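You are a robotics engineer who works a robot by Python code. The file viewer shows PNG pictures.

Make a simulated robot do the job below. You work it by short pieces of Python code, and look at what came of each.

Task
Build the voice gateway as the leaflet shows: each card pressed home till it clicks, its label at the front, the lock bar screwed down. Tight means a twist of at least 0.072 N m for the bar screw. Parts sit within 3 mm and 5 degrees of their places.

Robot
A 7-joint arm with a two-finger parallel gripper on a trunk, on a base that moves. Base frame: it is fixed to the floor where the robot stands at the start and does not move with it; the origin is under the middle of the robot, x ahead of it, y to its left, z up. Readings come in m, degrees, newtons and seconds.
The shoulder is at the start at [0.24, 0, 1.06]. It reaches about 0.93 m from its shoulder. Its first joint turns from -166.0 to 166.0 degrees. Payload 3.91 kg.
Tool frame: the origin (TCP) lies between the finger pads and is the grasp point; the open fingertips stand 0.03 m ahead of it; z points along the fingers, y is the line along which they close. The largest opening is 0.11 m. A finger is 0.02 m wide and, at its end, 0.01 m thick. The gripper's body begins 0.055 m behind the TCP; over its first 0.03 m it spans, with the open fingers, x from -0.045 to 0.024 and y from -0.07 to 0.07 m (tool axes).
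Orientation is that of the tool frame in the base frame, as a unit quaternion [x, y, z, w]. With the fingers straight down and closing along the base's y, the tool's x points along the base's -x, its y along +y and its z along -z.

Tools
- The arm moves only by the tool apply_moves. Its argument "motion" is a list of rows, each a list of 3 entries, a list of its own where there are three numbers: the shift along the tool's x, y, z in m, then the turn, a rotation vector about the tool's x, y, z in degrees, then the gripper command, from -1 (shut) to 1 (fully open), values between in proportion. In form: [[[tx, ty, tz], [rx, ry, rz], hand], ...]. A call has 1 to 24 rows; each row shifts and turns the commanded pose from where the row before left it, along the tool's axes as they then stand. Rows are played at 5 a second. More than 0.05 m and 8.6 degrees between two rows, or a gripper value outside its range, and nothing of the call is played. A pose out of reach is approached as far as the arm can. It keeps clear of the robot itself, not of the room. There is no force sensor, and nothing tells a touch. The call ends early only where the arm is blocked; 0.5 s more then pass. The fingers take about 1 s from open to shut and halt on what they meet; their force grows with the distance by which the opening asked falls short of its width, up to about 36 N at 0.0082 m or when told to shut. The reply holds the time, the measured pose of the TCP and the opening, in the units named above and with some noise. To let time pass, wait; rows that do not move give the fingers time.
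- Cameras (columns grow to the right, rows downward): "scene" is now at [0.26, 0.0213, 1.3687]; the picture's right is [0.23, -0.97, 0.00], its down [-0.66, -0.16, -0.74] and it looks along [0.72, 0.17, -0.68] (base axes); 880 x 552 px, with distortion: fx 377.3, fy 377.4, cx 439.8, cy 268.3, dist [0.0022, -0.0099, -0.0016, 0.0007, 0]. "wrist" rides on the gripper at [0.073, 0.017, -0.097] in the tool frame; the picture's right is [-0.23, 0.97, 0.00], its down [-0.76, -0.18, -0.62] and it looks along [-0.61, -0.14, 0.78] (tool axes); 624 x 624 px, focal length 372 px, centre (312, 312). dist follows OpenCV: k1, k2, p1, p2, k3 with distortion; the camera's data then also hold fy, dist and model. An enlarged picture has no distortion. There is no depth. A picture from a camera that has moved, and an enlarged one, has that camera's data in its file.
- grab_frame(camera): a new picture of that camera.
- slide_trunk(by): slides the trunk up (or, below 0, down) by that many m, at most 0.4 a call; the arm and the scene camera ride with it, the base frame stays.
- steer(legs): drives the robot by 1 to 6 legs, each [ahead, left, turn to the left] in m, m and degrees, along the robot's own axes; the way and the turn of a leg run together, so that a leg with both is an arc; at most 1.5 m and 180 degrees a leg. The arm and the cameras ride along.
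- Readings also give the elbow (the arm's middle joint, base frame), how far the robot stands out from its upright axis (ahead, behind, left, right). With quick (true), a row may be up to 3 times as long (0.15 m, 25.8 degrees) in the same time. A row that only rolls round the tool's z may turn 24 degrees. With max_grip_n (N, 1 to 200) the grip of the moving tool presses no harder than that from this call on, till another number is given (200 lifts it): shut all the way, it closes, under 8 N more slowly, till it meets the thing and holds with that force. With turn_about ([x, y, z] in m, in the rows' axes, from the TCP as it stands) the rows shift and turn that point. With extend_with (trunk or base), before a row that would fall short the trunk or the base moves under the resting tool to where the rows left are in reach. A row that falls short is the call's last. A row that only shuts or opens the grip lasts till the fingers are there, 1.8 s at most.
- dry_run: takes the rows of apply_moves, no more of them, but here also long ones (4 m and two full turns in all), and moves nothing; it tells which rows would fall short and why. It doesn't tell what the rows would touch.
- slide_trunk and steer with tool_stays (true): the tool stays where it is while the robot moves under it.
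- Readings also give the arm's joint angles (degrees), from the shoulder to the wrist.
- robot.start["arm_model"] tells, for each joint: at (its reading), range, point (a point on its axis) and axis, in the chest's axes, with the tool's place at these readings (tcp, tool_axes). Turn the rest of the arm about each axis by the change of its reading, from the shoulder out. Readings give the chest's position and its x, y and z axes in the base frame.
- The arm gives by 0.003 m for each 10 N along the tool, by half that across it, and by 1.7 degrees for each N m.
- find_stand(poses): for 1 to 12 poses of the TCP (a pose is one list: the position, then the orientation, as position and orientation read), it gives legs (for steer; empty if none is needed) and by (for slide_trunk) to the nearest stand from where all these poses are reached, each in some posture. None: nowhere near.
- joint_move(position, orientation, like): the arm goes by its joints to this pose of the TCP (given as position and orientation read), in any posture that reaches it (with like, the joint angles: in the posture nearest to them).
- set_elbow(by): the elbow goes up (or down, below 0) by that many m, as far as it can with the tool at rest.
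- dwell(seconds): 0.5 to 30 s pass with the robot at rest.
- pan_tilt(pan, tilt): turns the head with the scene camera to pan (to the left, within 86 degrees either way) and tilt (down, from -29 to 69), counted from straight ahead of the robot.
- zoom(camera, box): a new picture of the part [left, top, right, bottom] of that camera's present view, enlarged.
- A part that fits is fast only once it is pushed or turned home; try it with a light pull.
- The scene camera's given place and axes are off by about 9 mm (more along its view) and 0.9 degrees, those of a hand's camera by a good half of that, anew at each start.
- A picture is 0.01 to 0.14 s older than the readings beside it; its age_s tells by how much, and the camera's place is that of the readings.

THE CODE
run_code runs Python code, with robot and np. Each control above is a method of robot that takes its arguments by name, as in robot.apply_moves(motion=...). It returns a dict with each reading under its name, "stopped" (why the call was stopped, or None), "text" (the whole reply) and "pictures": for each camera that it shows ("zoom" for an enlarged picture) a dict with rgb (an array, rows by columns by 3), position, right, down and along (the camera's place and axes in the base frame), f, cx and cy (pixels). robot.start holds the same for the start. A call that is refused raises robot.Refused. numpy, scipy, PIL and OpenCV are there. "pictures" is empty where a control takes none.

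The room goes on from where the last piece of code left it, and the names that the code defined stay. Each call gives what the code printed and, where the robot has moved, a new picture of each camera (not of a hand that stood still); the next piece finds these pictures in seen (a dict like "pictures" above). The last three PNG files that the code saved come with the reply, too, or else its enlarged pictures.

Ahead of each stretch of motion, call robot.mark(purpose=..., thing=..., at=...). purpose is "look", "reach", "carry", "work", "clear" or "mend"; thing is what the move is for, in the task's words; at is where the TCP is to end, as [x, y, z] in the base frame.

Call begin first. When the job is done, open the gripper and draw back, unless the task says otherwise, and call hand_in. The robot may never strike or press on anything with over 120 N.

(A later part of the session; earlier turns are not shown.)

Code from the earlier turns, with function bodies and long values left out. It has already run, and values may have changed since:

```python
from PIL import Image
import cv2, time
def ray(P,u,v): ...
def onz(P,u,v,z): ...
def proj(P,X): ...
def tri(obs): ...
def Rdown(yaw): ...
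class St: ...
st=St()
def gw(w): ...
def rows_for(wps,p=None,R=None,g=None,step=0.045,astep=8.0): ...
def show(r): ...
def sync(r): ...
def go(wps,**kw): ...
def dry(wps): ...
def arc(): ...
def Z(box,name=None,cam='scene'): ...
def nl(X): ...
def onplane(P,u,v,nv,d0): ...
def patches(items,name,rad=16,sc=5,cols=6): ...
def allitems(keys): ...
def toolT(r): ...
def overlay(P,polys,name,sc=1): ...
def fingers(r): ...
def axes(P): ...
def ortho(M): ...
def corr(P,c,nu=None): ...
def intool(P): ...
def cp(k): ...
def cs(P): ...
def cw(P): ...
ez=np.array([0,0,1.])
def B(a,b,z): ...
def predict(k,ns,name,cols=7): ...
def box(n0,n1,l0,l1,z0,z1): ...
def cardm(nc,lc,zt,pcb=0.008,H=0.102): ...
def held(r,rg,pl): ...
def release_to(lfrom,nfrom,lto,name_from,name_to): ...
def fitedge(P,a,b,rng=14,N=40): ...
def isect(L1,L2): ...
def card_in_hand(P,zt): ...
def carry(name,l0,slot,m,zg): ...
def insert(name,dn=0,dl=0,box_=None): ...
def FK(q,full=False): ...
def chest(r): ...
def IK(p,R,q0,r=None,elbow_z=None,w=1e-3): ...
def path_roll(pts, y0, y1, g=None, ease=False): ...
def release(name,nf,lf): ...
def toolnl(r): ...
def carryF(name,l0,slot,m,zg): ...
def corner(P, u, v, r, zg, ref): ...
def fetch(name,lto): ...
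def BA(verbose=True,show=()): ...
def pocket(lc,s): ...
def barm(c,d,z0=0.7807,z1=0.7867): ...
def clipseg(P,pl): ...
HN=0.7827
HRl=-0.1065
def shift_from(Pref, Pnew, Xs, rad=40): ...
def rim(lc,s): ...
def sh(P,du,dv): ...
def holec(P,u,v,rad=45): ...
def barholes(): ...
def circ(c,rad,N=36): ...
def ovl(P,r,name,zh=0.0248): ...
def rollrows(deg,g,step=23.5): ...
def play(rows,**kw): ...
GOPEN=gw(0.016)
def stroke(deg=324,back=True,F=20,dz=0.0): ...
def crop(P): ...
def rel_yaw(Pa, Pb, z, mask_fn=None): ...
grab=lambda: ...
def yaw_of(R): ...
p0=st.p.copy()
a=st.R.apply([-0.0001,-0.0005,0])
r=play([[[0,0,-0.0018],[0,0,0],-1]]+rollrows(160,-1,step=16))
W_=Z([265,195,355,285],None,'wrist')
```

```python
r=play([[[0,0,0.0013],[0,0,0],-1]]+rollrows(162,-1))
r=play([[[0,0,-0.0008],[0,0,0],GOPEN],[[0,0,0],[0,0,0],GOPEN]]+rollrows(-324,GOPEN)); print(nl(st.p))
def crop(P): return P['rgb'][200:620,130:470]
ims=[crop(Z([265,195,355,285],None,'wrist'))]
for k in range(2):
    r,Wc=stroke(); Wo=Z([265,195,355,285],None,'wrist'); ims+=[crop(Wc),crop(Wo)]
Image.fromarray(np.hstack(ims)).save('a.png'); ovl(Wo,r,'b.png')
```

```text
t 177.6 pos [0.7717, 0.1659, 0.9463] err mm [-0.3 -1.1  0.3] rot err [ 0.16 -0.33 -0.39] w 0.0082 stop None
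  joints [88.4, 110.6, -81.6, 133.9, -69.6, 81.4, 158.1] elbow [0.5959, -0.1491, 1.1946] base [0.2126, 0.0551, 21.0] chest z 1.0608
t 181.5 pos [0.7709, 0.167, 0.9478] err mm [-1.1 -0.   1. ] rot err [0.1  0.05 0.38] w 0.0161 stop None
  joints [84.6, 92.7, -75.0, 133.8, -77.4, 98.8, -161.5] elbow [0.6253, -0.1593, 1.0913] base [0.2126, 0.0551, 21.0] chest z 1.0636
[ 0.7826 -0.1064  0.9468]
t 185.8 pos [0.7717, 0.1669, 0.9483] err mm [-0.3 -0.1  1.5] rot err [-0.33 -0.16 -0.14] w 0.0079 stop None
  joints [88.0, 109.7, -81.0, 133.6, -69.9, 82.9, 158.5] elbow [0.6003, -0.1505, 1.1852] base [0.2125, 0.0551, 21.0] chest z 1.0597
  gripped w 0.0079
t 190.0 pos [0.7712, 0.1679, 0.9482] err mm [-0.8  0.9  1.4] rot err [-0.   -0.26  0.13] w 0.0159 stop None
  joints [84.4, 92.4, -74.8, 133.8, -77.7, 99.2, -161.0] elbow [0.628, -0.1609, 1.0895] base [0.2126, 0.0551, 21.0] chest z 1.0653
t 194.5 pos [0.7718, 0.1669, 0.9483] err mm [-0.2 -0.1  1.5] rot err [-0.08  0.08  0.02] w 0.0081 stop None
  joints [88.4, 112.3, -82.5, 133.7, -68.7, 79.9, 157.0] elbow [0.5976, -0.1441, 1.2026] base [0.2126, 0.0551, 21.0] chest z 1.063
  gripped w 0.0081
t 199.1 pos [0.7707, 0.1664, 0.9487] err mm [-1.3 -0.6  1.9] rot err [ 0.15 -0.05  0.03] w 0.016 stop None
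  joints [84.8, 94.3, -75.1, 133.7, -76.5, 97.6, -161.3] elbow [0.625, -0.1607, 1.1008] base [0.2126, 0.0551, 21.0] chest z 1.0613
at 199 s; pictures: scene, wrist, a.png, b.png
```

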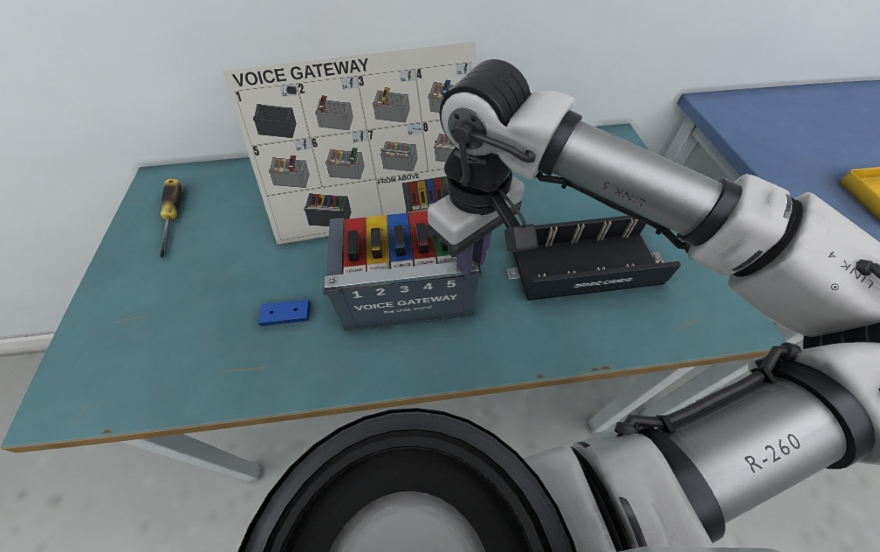

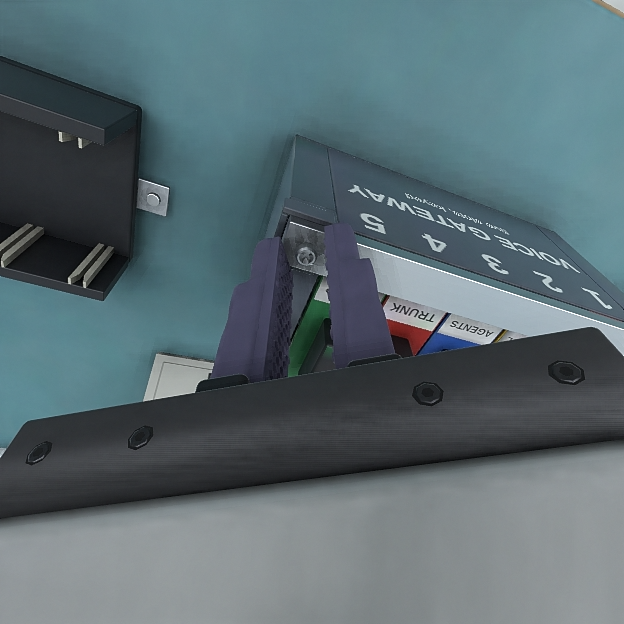

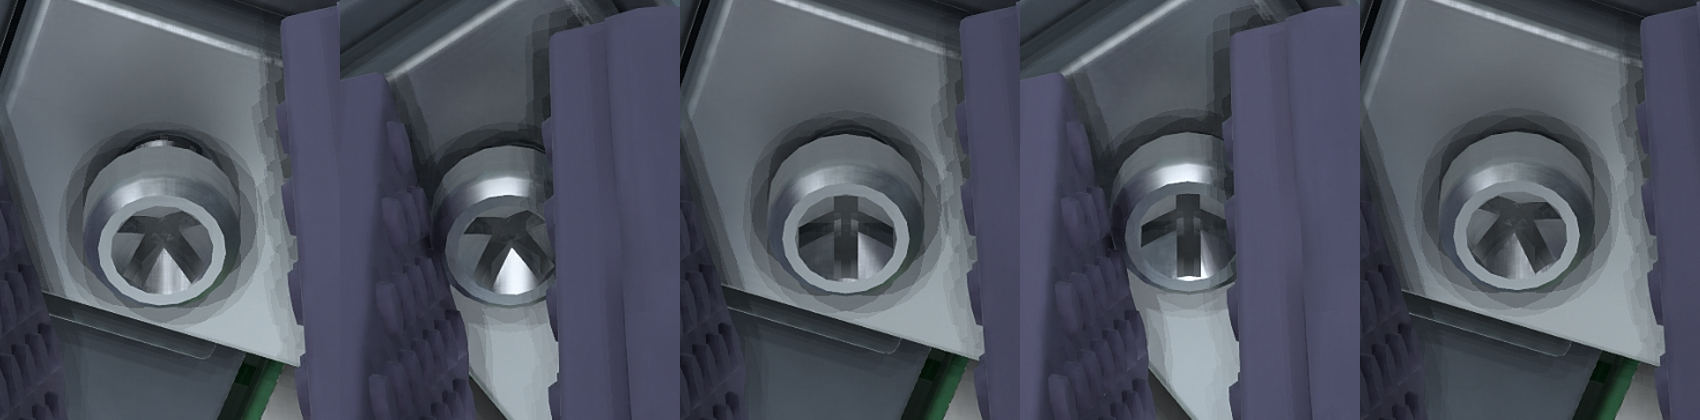

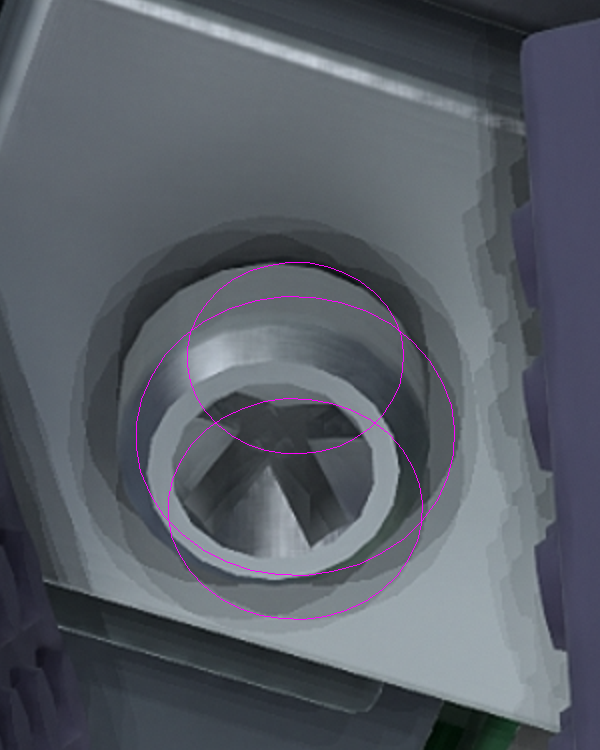

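```python
def stroke2(deg=324,back=True,F=20,dz=0.0):
    r=play([[[0,0,dz],[0,0,0],GOPEN]]*(1 if dz else 0)+[[[0,0,0],[0,0,0],-1]]+rollrows(deg,-1),max_grip_n=F)
    if r['stopped']: return r,None
    Wc=Z([265,195,355,285],None,'wrist')
    if back: r=play([[[0,0,0],[0,0,0],GOPEN]]+rollrows(-deg,GOPEN))
    return r,Wc
ims=[crop(Wo)]
for k in range(2):
    r,Wc=stroke2(dz=0.0013 if k==0 else 0); Wo=Z([265,195,355,285],None,'wrist'); ims+=[crop(Wc),crop(Wo)]
Image.fromarray(np.hstack(ims)).save('a.png'); ovl(Wo,r,'b.png')
```

```text
t 203.3 pos [0.7721, 0.1661, 0.946] err mm [ 0.1 -0.9  0.5] rot err [-0.41 -0.08 -0.14] w 0.0081 stop None
  joints [87.9, 110.8, -81.9, 133.6, -69.6, 81.7, 158.2] elbow [0.6003, -0.1454, 1.1932] base [0.2125, 0.0551, 21.0] chest z 1.0608
t 207.0 pos [0.7718, 0.1669, 0.9472] err mm [-0.2 -0.1  1.7] rot err [ 0.05 -0.1   0.23] w 0.016 stop None
  joints [84.7, 93.3, -75.1, 133.7, -77.3, 98.2, -161.5] elbow [0.6265, -0.1612, 1.0899] base [0.2126, 0.0551, 21.0] chest z 1.0615
t 211.4 pos [0.7719, 0.1661, 0.9458] err mm [-0.1 -0.9  0.3] rot err [-0.16 -0.16 -0.31] w 0.008 stop None
  joints [88.0, 109.6, -81.4, 133.7, -70.2, 82.6, 158.5] elbow [0.6022, -0.1506, 1.1844] base [0.2125, 0.0551, 21.0] chest z 1.0603
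t 215.1 pos [0.7718, 0.1682, 0.9474] err mm [-0.2  1.2  1.9] rot err [0.   0.   0.28] w 0.016 stop None
  joints [84.3, 93.0, -74.6, 133.6, -77.1, 99.0, -161.3] elbow [0.6284, -0.1603, 1.0891] base [0.2126, 0.0551, 21.0] chest z 1.0598
at 215 s; pictures: scene, wrist, a.png, b.png
```

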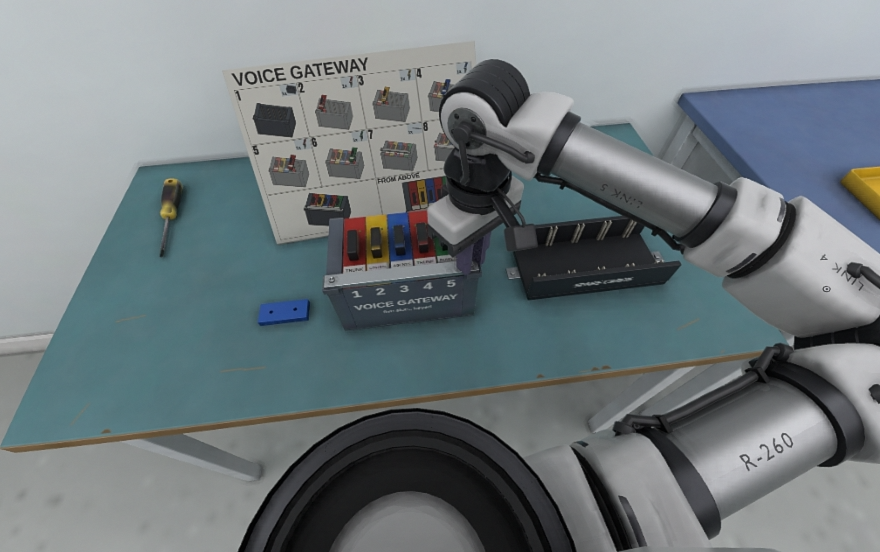

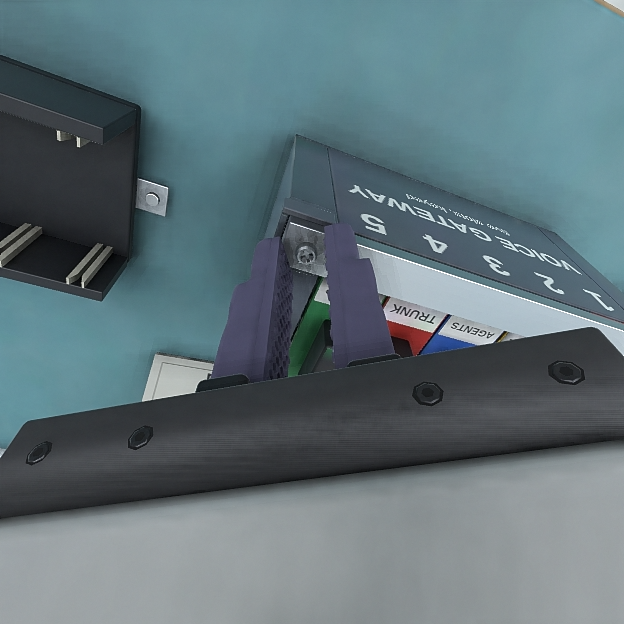

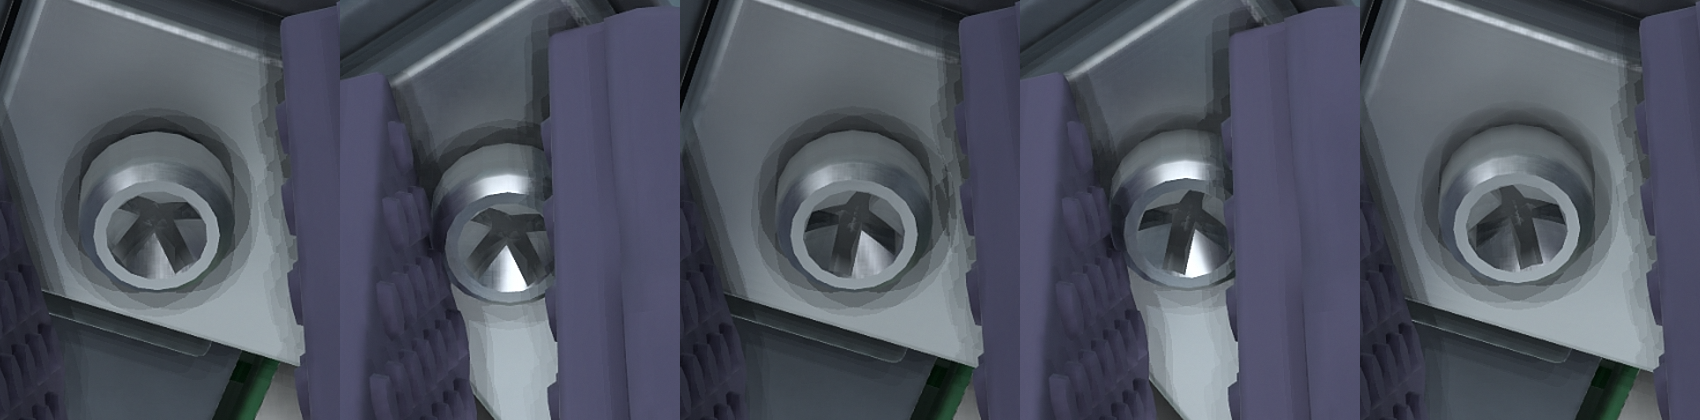

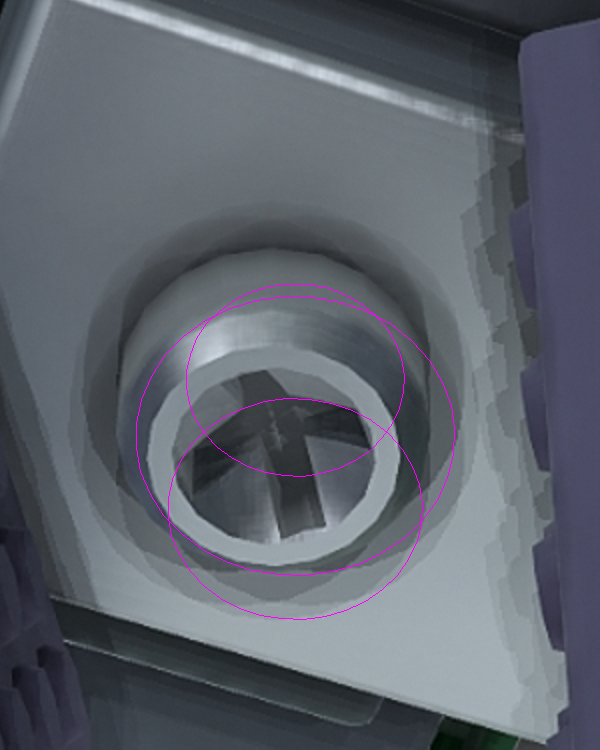

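```python
r=play([[[0.0004,-0.0004,0.0011],[0,0,0],GOPEN],[[0,0,0],[0,0,0],-1]]+rollrows(324,-1),max_grip_n=25); print(toolnl(r))
Wc=Z([265,195,355,285],None,'wrist')
Image.fromarray(np.hstack([crop(Wo),crop(Wc)])).resize((1360,840),Image.BICUBIC).save('a.png')
```

```text
t 219.5 pos [0.7712, 0.1663, 0.9463] err mm [-0.9 -0.2  1.9] rot err [ 0.16 -0.33 -0.14] w 0.0078 stop None
  joints [88.4, 112.0, -82.8, 134.0, -69.4, 79.7, 157.7] elbow [0.5967, -0.1455, 1.2029] base [0.2126, 0.0551, 21.0] chest z 1.0639
(array([ 0.7817, -0.1068,  0.9463]), array([ 0.04, -0.36, -0.14]))
at 220 s; pictures: scene, wrist, a.png
```

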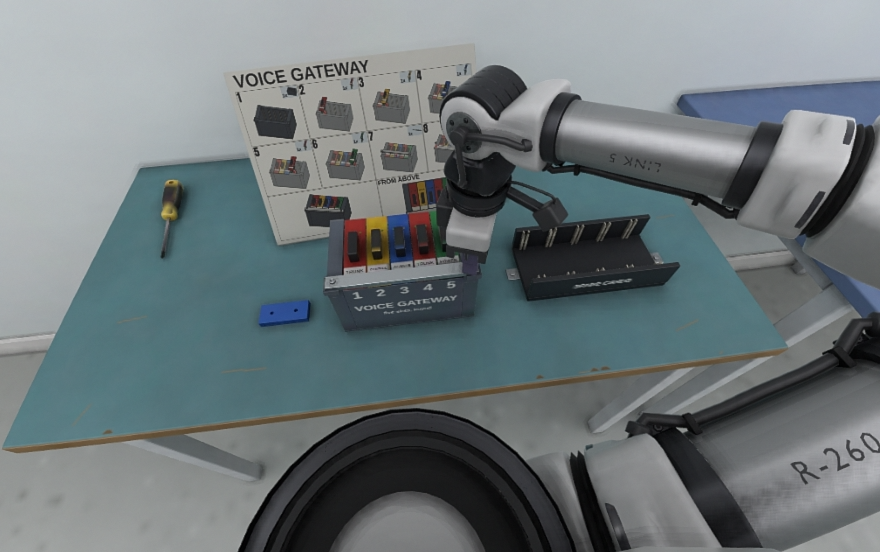

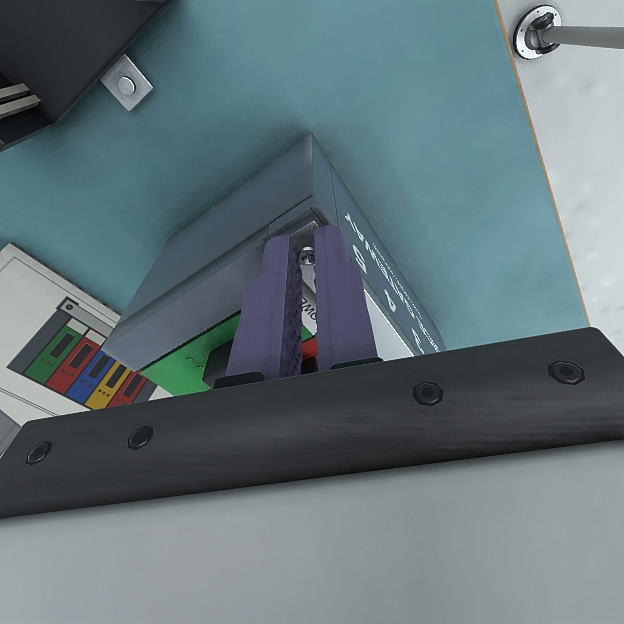

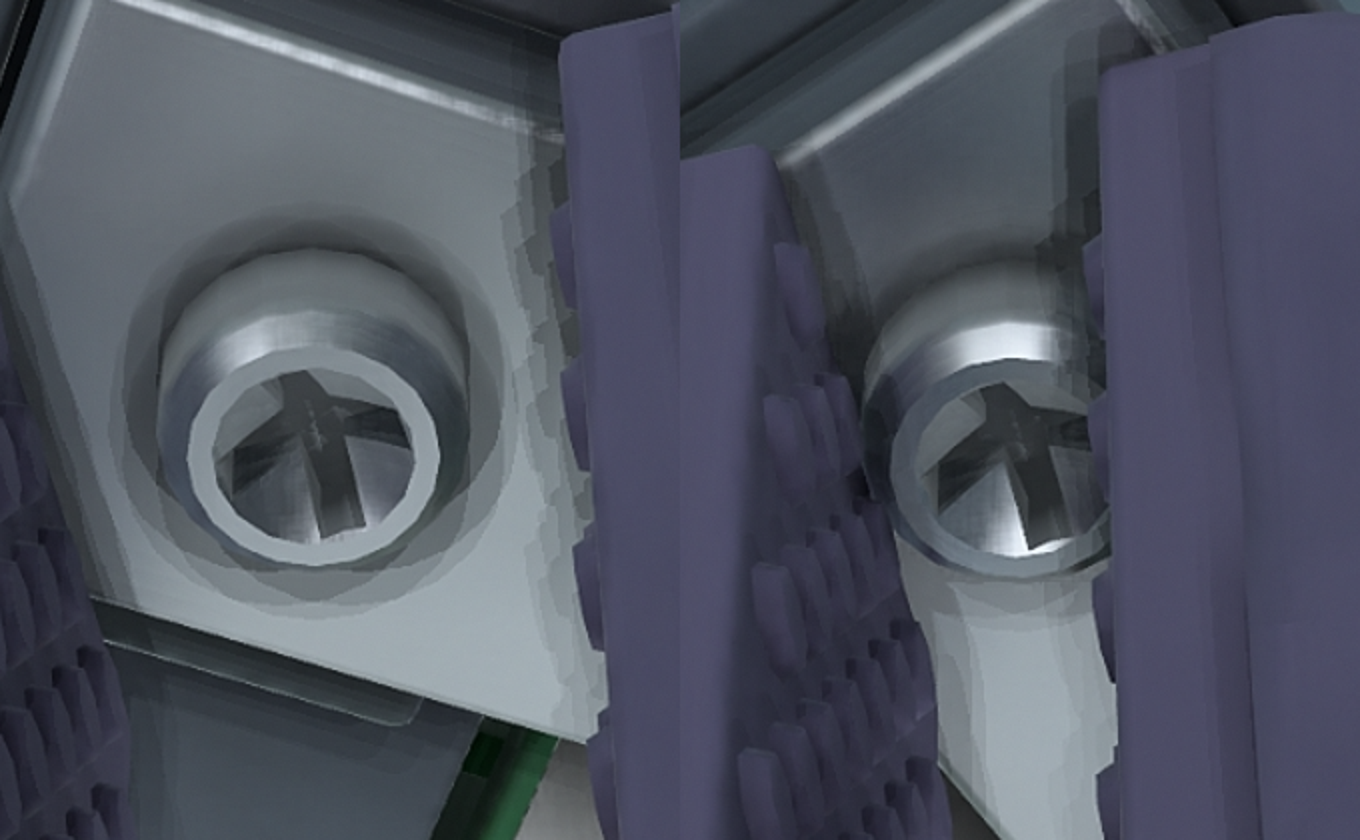

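```python
mk=np.zeros((624,624),np.uint8); mk[30:150,60:170]=255; mk[125:225,170:360]=255; mk[225:340,100:235]=255
A0=grab()
r=play([[[0,0,0],[0,0,0],GOPEN],[[0,0,0],[0,0,0],GOPEN]]); A1=grab(); print('spring-back',rel_yaw(A0,A1,0.039,mk))
r=play(rollrows(-115,GOPEN)); Wo=Z([265,195,355,285],None,'wrist')
r=play([[[0,0,0],[0,0,0],-1]]+rollrows(115,-1,step=16),max_grip_n=28); print(toolnl(r))
Wc2=Z([265,195,355,285],None,'wrist'); A2=grab()
Image.fromarray(np.hstack([crop(Wc),crop(Wo),crop(Wc2)])).resize((1530,630),Image.BICUBIC).save('a.png')
print('lag against the unloaded hand',rel_yaw(A2,A1,0.039,mk))
```

```text
t 220.5 pos [0.7715, 0.1657, 0.9462] err mm [-0.6 -0.8  1.8] rot err [ 0.08 -0.24  0.1 ] w 0.0158 stop None
  joints [88.6, 111.9, -82.7, 134.1, -69.4, 79.8, 157.3] elbow [0.5951, -0.1474, 1.202] base [0.2125, 0.0551, 21.0] chest z 1.0639
spring-back (0.474, 0.989)
t 222.0 pos [0.771, 0.1669, 0.9462] err mm [-1.1  0.4  1.8] rot err [-0.22 -0.05  0.53] w 0.0159 stop None
  joints [85.5, 97.0, -76.9, 133.9, -75.9, 94.5, 46.5] elbow [0.622, -0.1589, 1.1173] base [0.2126, 0.0551, 21.0] chest z 1.0634
t 224.7 pos [0.7734, 0.1662, 0.9459] err mm [ 1.3 -0.3  1.5] rot err [ 0.08 -0.08 -0.14] w 0.0077 stop None
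  joints [88.5, 111.9, -82.6, 133.8, -69.1, 80.0, 157.4] elbow [0.5982, -0.1461, 1.2018] base [0.2126, 0.0551, 21.0] chest z 1.0621
(array([ 0.7837, -0.1077,  0.9459]), array([ 0.05, -0.1 , -0.14]))
lag against the unloaded hand (-0.221, 0.981)
at 225 s; pictures: scene, wrist, a.png
```

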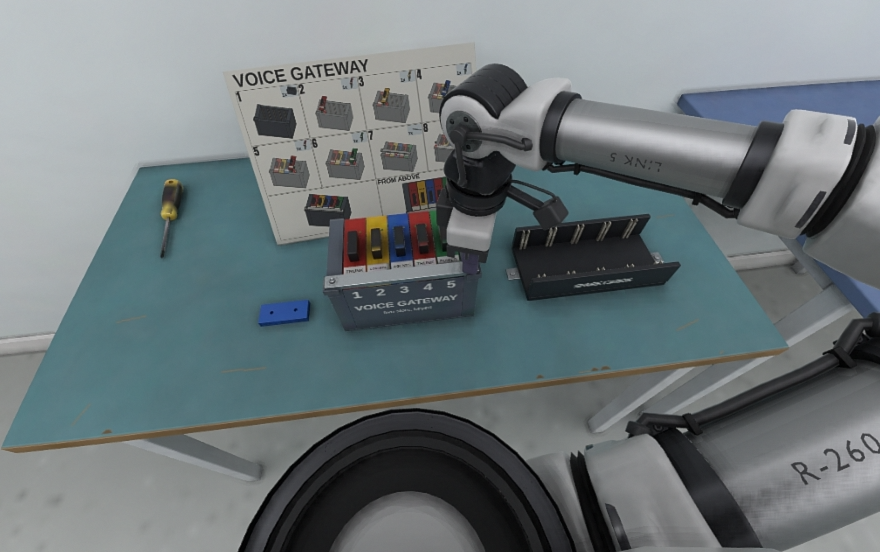

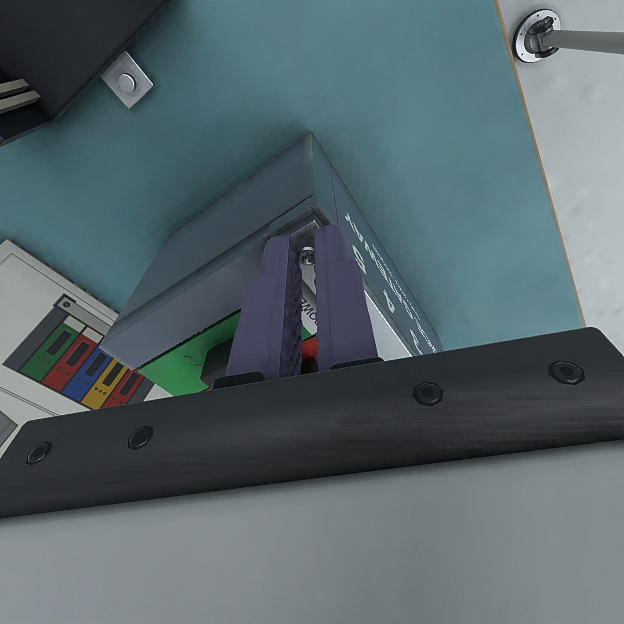

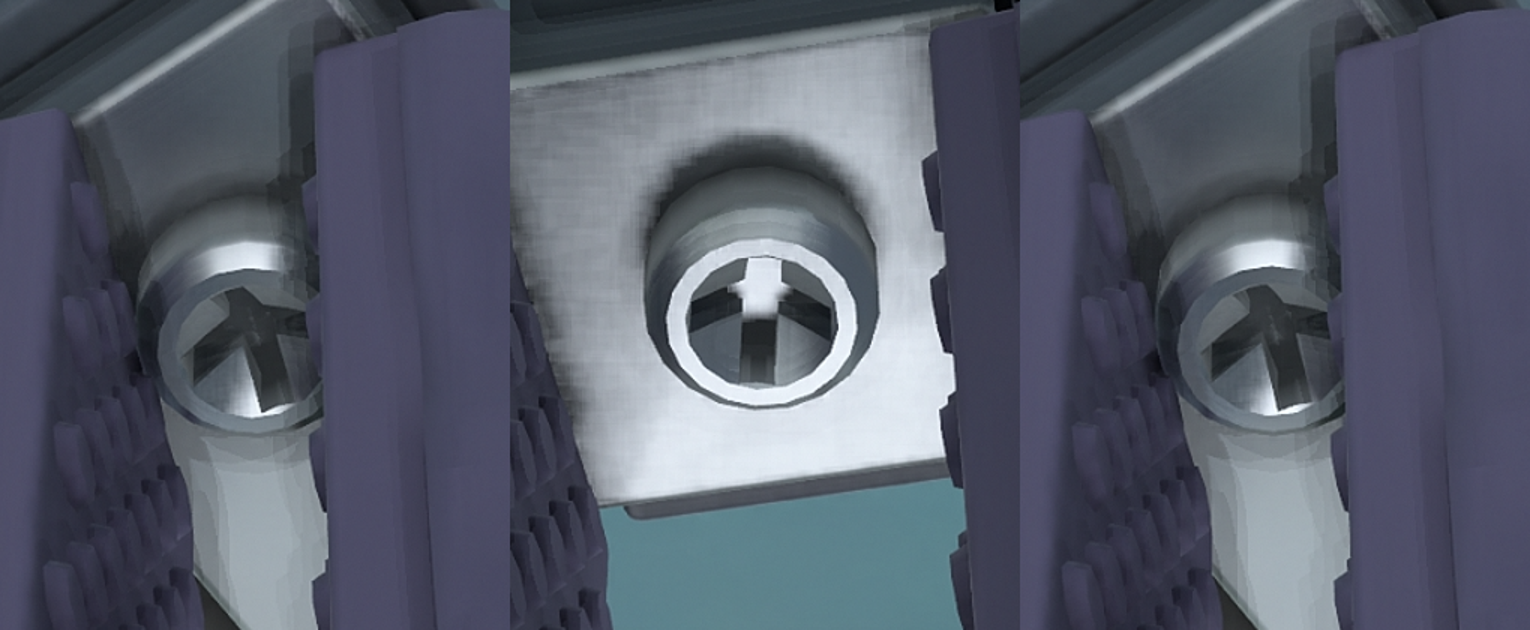

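```python
r=play([[[0,0,0],[0,0,0],-1],[[0,0,0],[0,0,4.5],-1],[[0,0,0],[0,0,4.5],-1]],max_grip_n=200); print(toolnl(r))
A3=grab(); Wc3=Z([265,195,355,285],None,'wrist')
def rect(P,zh=0.027):
    Q=cw(intool(P)); s=0.00002; xs=np.arange(0.006,-0.006,-s); ys=np.arange(-0.006,0.006,s)
    c=[(xs[0],ys[0]),(xs[0],ys[-1]),(xs[-1],ys[-1]),(xs[-1],ys[0])]
    src=np.array([proj(Q,[a,b,zh]) for a,b in c],np.float32); N=len(xs); H=cv2.getPerspectiveTransform(np.array([(0,0),(N-1,0),(N-1,N-1),(0,N-1)],np.float32),src)
    im=cv2.warpPerspective(P['rgb'],H,(N,N),flags=cv2.INTER_CUBIC|cv2.WARP_INVERSE_MAP); return np.clip(im*1.5,0,255).astype(np.uint8)
Image.fromarray(np.hstack([rect(Wc),rect(Wc2),rect(Wc3)])).save('a.png')
print('hand turned',rel_yaw(A2,A2,0.039,mk))
```

```text
t 225.7 pos [0.7733, 0.1661, 0.946] err mm [ 1.2 -0.4  1.6] rot err [-0.01 -0.16 -0.24] w 0.0077 stop None
  joints [88.4, 112.0, -82.3, 133.7, -68.9, 80.3, 166.5] elbow [0.5988, -0.1474, 1.202] base [0.2126, 0.0551, 21.0] chest z 1.0605
(array([ 0.7836, -0.1077,  0.946 ]), array([-0.07, -0.15, -0.24]))
hand turned (-0.0, 1.0)
at 226 s; pictures: scene, wrist, a.png
```

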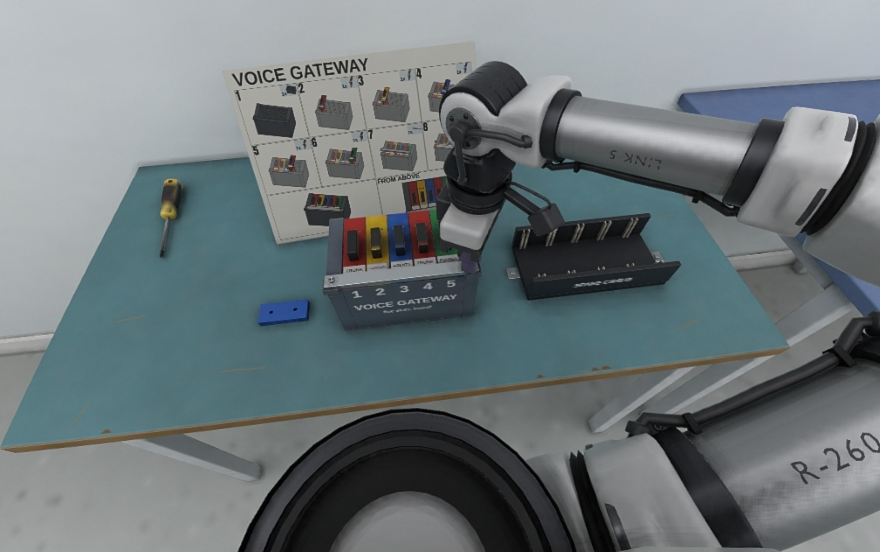

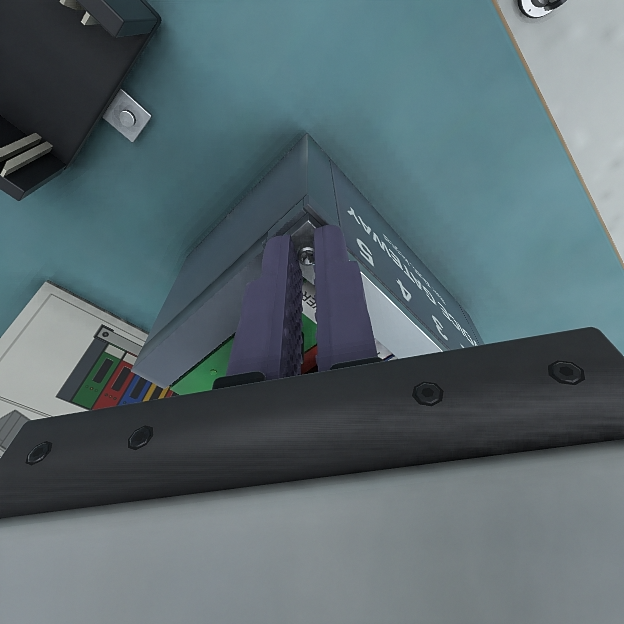

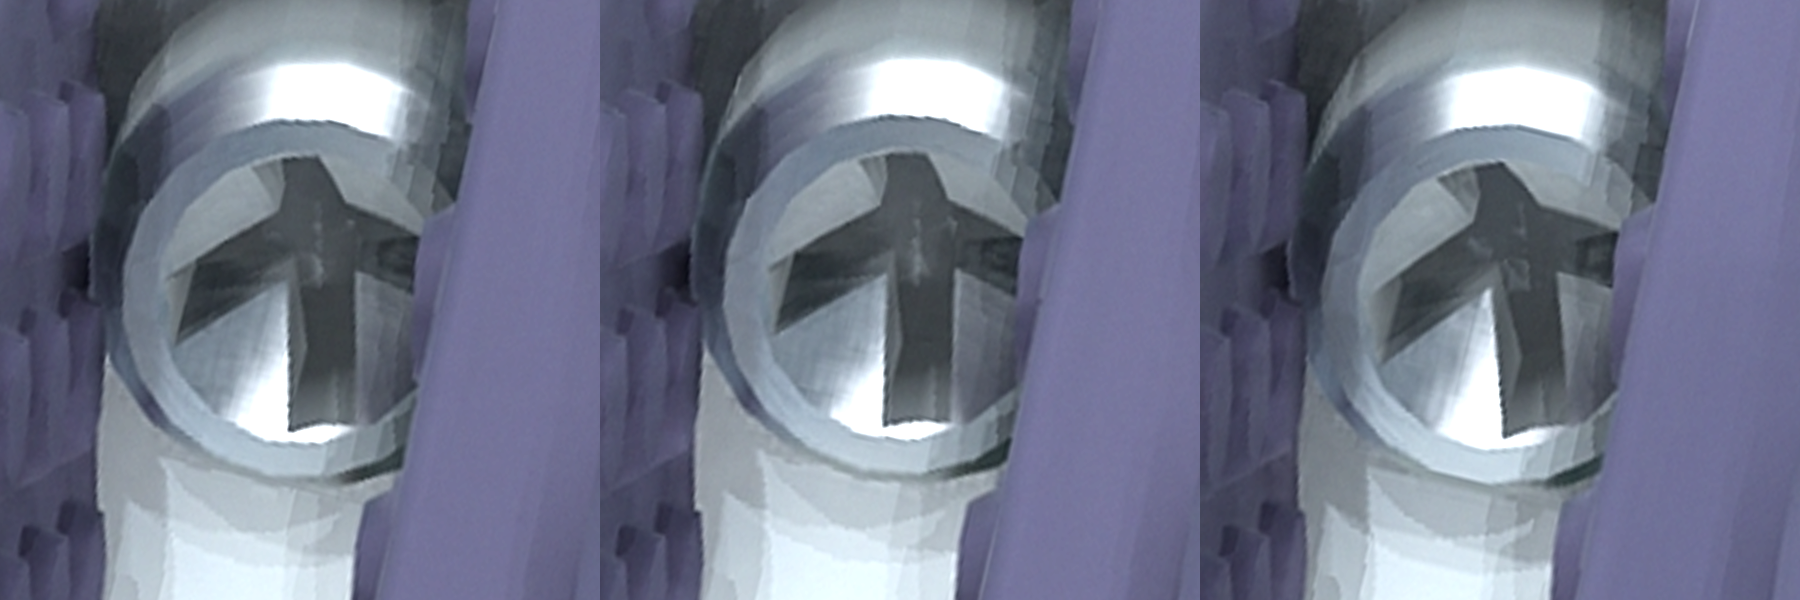

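```python
r0=play([[[0,0,0],[0,0,0],-1],[[0,0,0],[0,0,0],-1]],max_grip_n=8)
Pa=Z([440,244,490,288]); Wa=Z([265,195,355,285],None,'wrist'); Aa=grab()
r1=play([[[0,0,-0.0021],[0,0,0],-1],[[0,0,-0.0021],[0,0,0],-1]])
Pb=Z([440,244,490,288]); Wb=Z([265,195,355,285],None,'wrist'); Ab=grab()
print(r0['position'],r1['position'],st.p)
Image.fromarray(np.hstack([Pa['rgb'][:,200:800],Pb['rgb'][:,200:800]])).save('a.png'); Image.fromarray(np.hstack([rect(Wa),rect(Wb)])).save('b.png')
```

```text
t 226.2 pos [0.7733, 0.1661, 0.946] err mm [ 1.2 -0.4  1.6] rot err [-0.01 -0.16 -0.4 ] w 0.0077 stop None
  joints [88.5, 112.0, -82.3, 133.7, -68.9, 80.2, 166.7] elbow [0.5988, -0.1474, 1.202] base [0.2126, 0.0551, 21.0] chest z 1.0605
t 226.8 pos [0.7733, 0.1661, 0.946] err mm [ 1.2 -0.4 -2.6] rot err [ 0.  -0.  -0.4] w 0.0077 stop None
  joints [88.5, 112.1, -82.2, 133.8, -68.8, 80.2, 166.6] elbow [0.5956, -0.1445, 1.1982] base [0.2126, 0.0551, 21.0] chest z 1.0608
[0.7733, 0.1661, 0.946] [0.7733, 0.1661, 0.946] [0.7721 0.1665 0.9486]
at 227 s; pictures: scene, wrist, a.png, b.png
```

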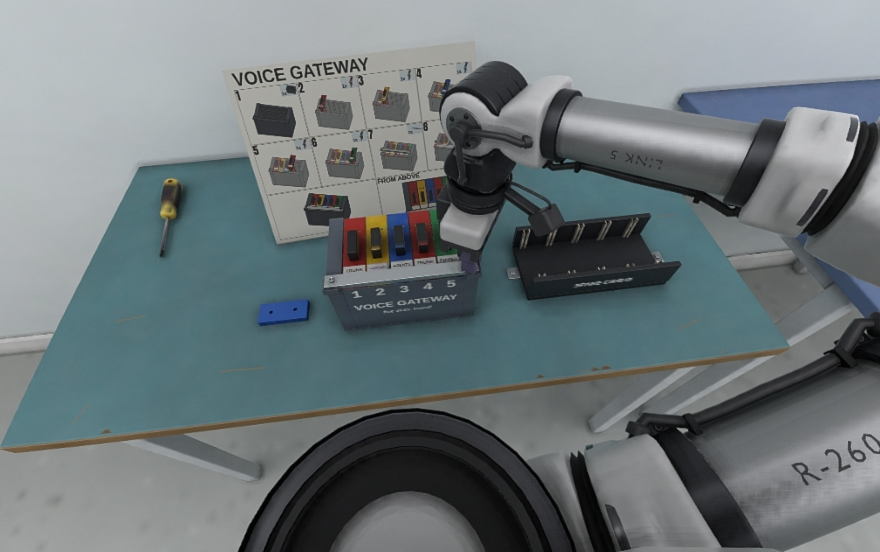

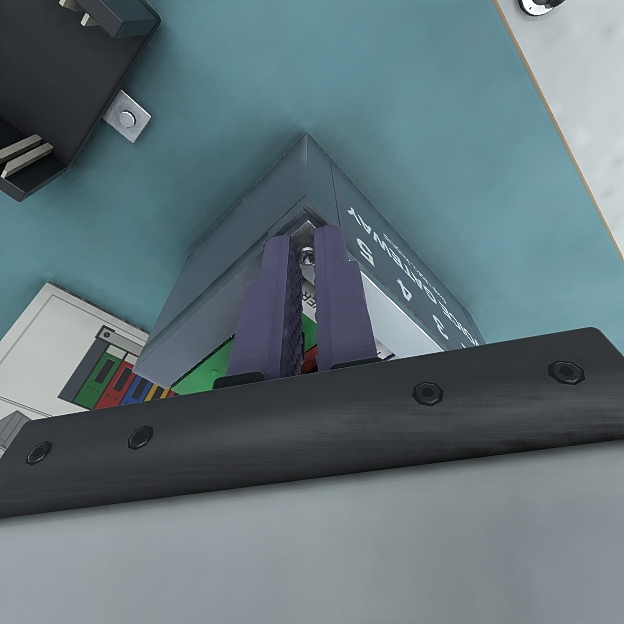

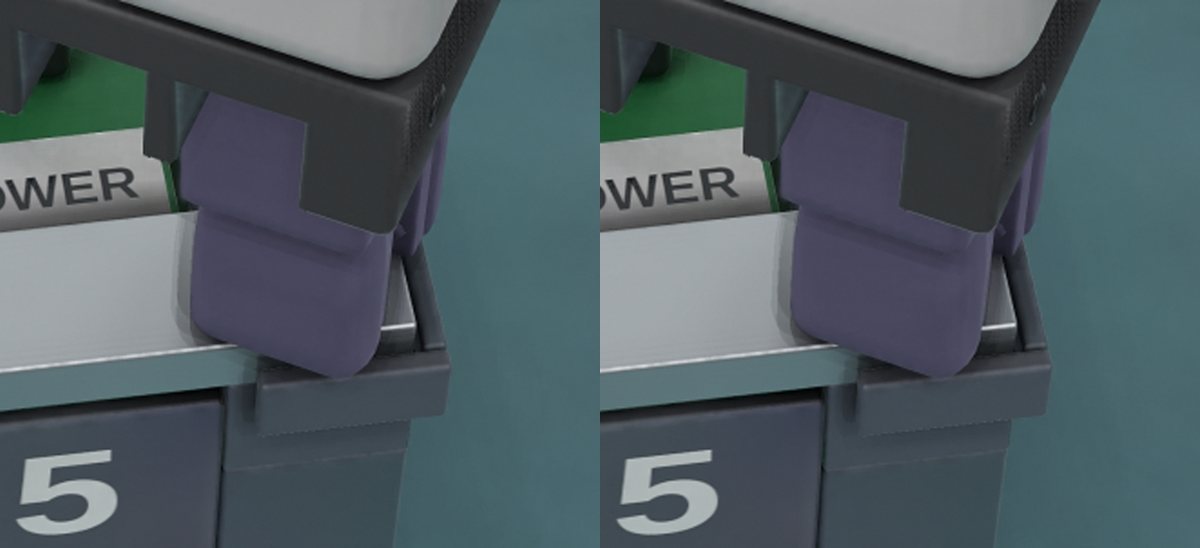

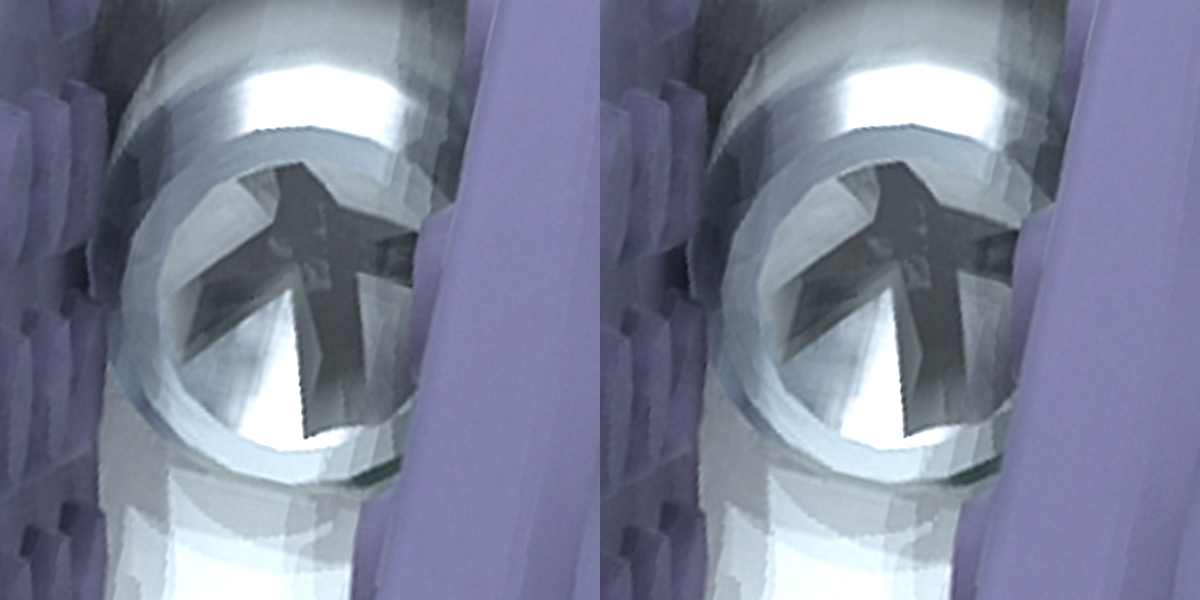

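```python
r0=play([[[0,0,0.0042],[0,0,0],-1],[[0,0,0],[0,0,0],gw(0.013)],[[0,0,0],[0,0,0],-1]],max_grip_n=8)
Wa=Z([265,195,355,285],None,'wrist'); Pa=Z([440,244,490,288])
r1=play([[[0,0,-0.0021],[0,0,0],-1],[[0,0,-0.0021],[0,0,0],-1]])
Wb=Z([265,195,355,285],None,'wrist'); Pb=Z([440,244,490,288])
print(r0['position'],r1['position'],st.p)
Image.fromarray(np.hstack([Pa['rgb'][:,200:800],Pb['rgb'][:,200:800]])).save('a.png'); Image.fromarray(np.hstack([rect(Wa),rect(Wb)])).save('b.png')
```

```text
t 228.9 pos [0.7732, 0.1661, 0.9459] err mm [ 1.1 -0.4  1.5] rot err [-0.09 -0.07 -0.4 ] w 0.0086 stop None
  joints [88.2, 111.3, -82.3, 133.8, -69.4, 80.8, 167.0] elbow [0.5987, -0.1487, 1.197] base [0.2126, 0.0551, 21.0] chest z 1.0627
t 230.6 pos [0.7701, 0.1667, 0.95] err mm [-2.   0.2  1.4] rot err [-0.07  0.09  0.01] w 0.0049 stop None
  joints [88.3, 111.5, -81.7, 133.6, -68.8, 81.2, 166.5] elbow [0.5966, -0.1475, 1.1972] base [0.2126, 0.0551, 21.0] chest z 1.0627
[0.7732, 0.1661, 0.9459] [0.7701, 0.1667, 0.95] [0.7721 0.1665 0.9486]
at 231 s; pictures: scene, wrist, a.png, b.png
```

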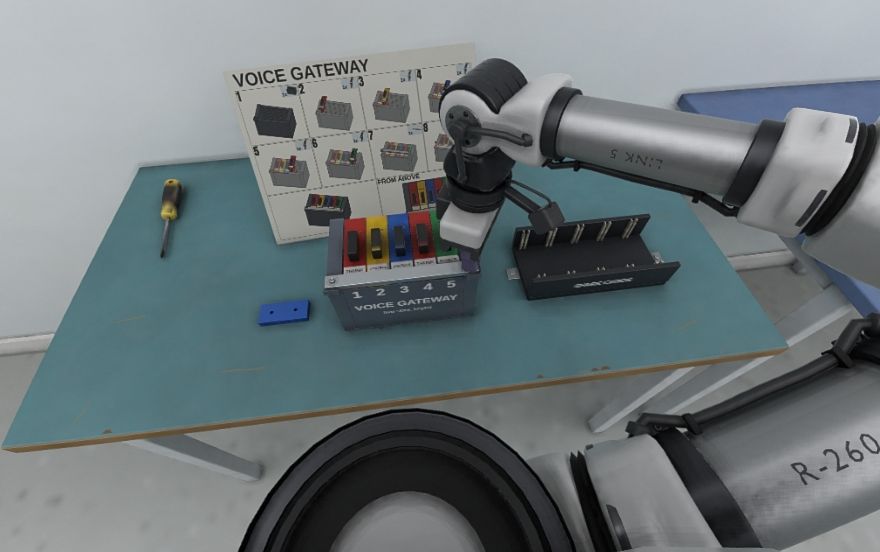

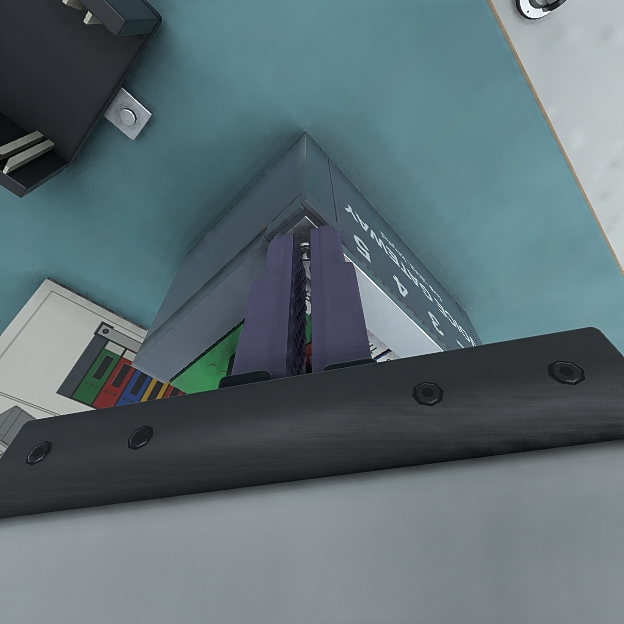

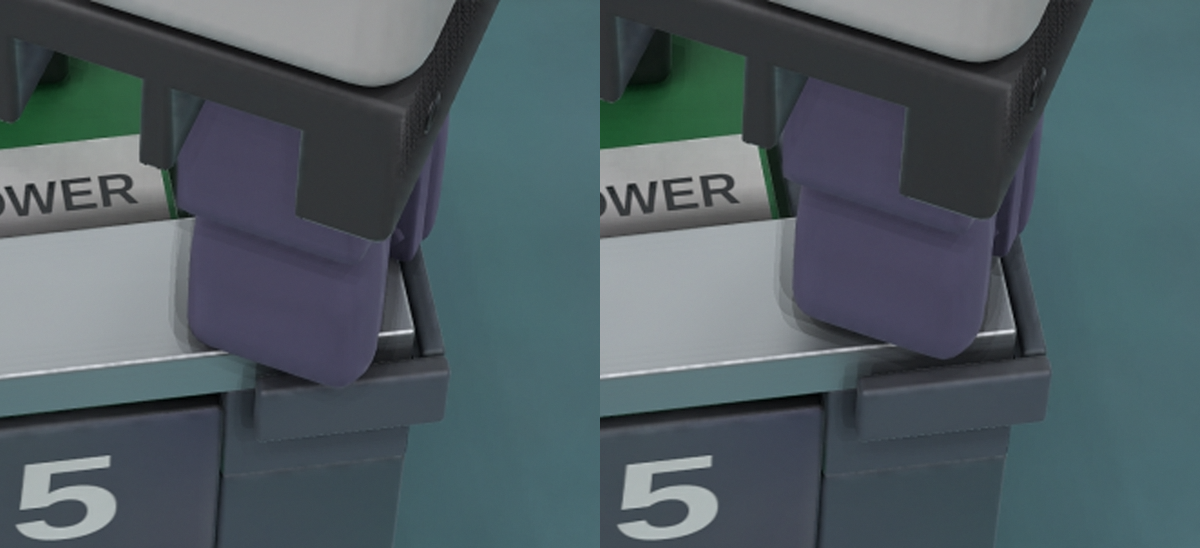

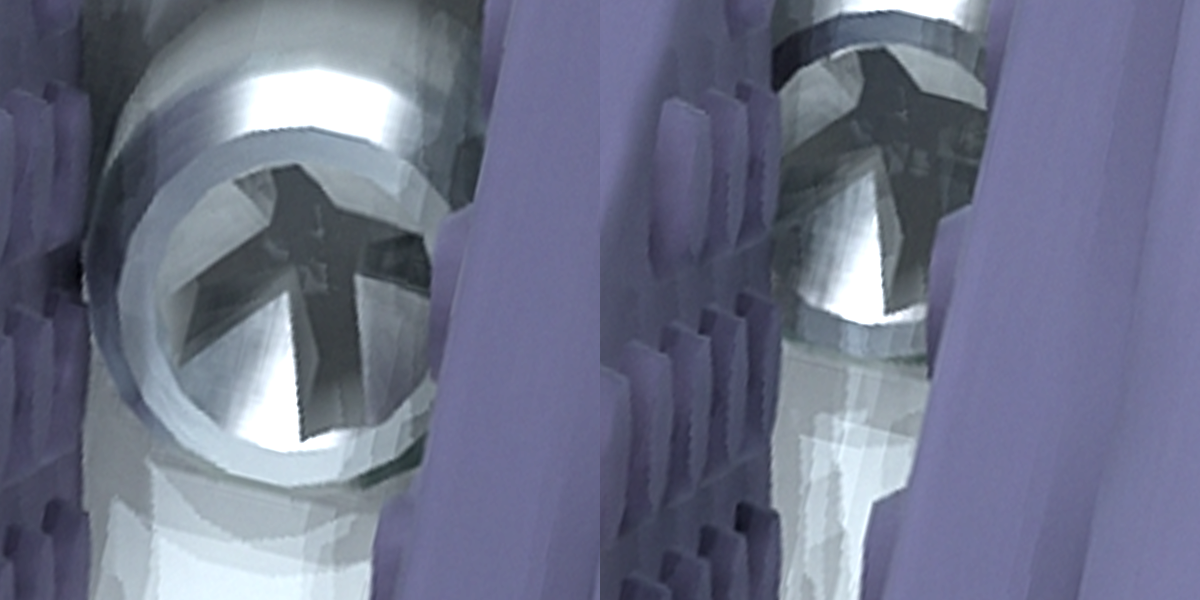

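```python
end=B(0.76,-0.22,1.05)
robot.mark(purpose='clear',thing='second bar screw',at=list(map(float,end)))
y=yaw_of(st.R)
wp=[dict(p=st.p+0.025*ez,g=gw(0.025),gnow=True),dict(p=B(0.78,-0.125,1.01),g=gw(0.06),gnow=True,R=Rdown(y+8)),dict(p=end,g=1,gnow=True,R=Rdown(y+30))]
d=dry(wp)
if 'every row' in d['text']:
    r=go(wp,max_grip_n=200)
    GF=Z([315,200,495,335],'a.png'); PL=Z([314,258,364,302]); PR=Z([440,244,490,288]); Image.fromarray(np.hstack([PL['rgb'][:,130:750],PR['rgb'][:,130:750]])).save('b.png')
    for P,X in((PL,B(0.772,0.06,0.885)),(PR,B(0.772,-0.077,0.885))): print(shift_from(cp('G3'),cs(P),[X]))
```

```text
every row is in reach
t 232.1 pos [0.7872, 0.052, 1.0522] err mm [-2.3 -0.5  2.2] rot err [ 0.25 -0.04  0.2 ] w 0.1095 stop None
  joints [101.3, 105.8, -66.1, 121.7, -63.6, 100.6, 117.3] elbow [0.5273, -0.1861, 1.1721] base [0.2126, 0.0551, 21.0] chest z 1.0626
[(array([0, 2]), 0.99)]
[(array([0, 2]), 0.99)]
at 232 s; pictures: scene, wrist, a.png, b.png
```

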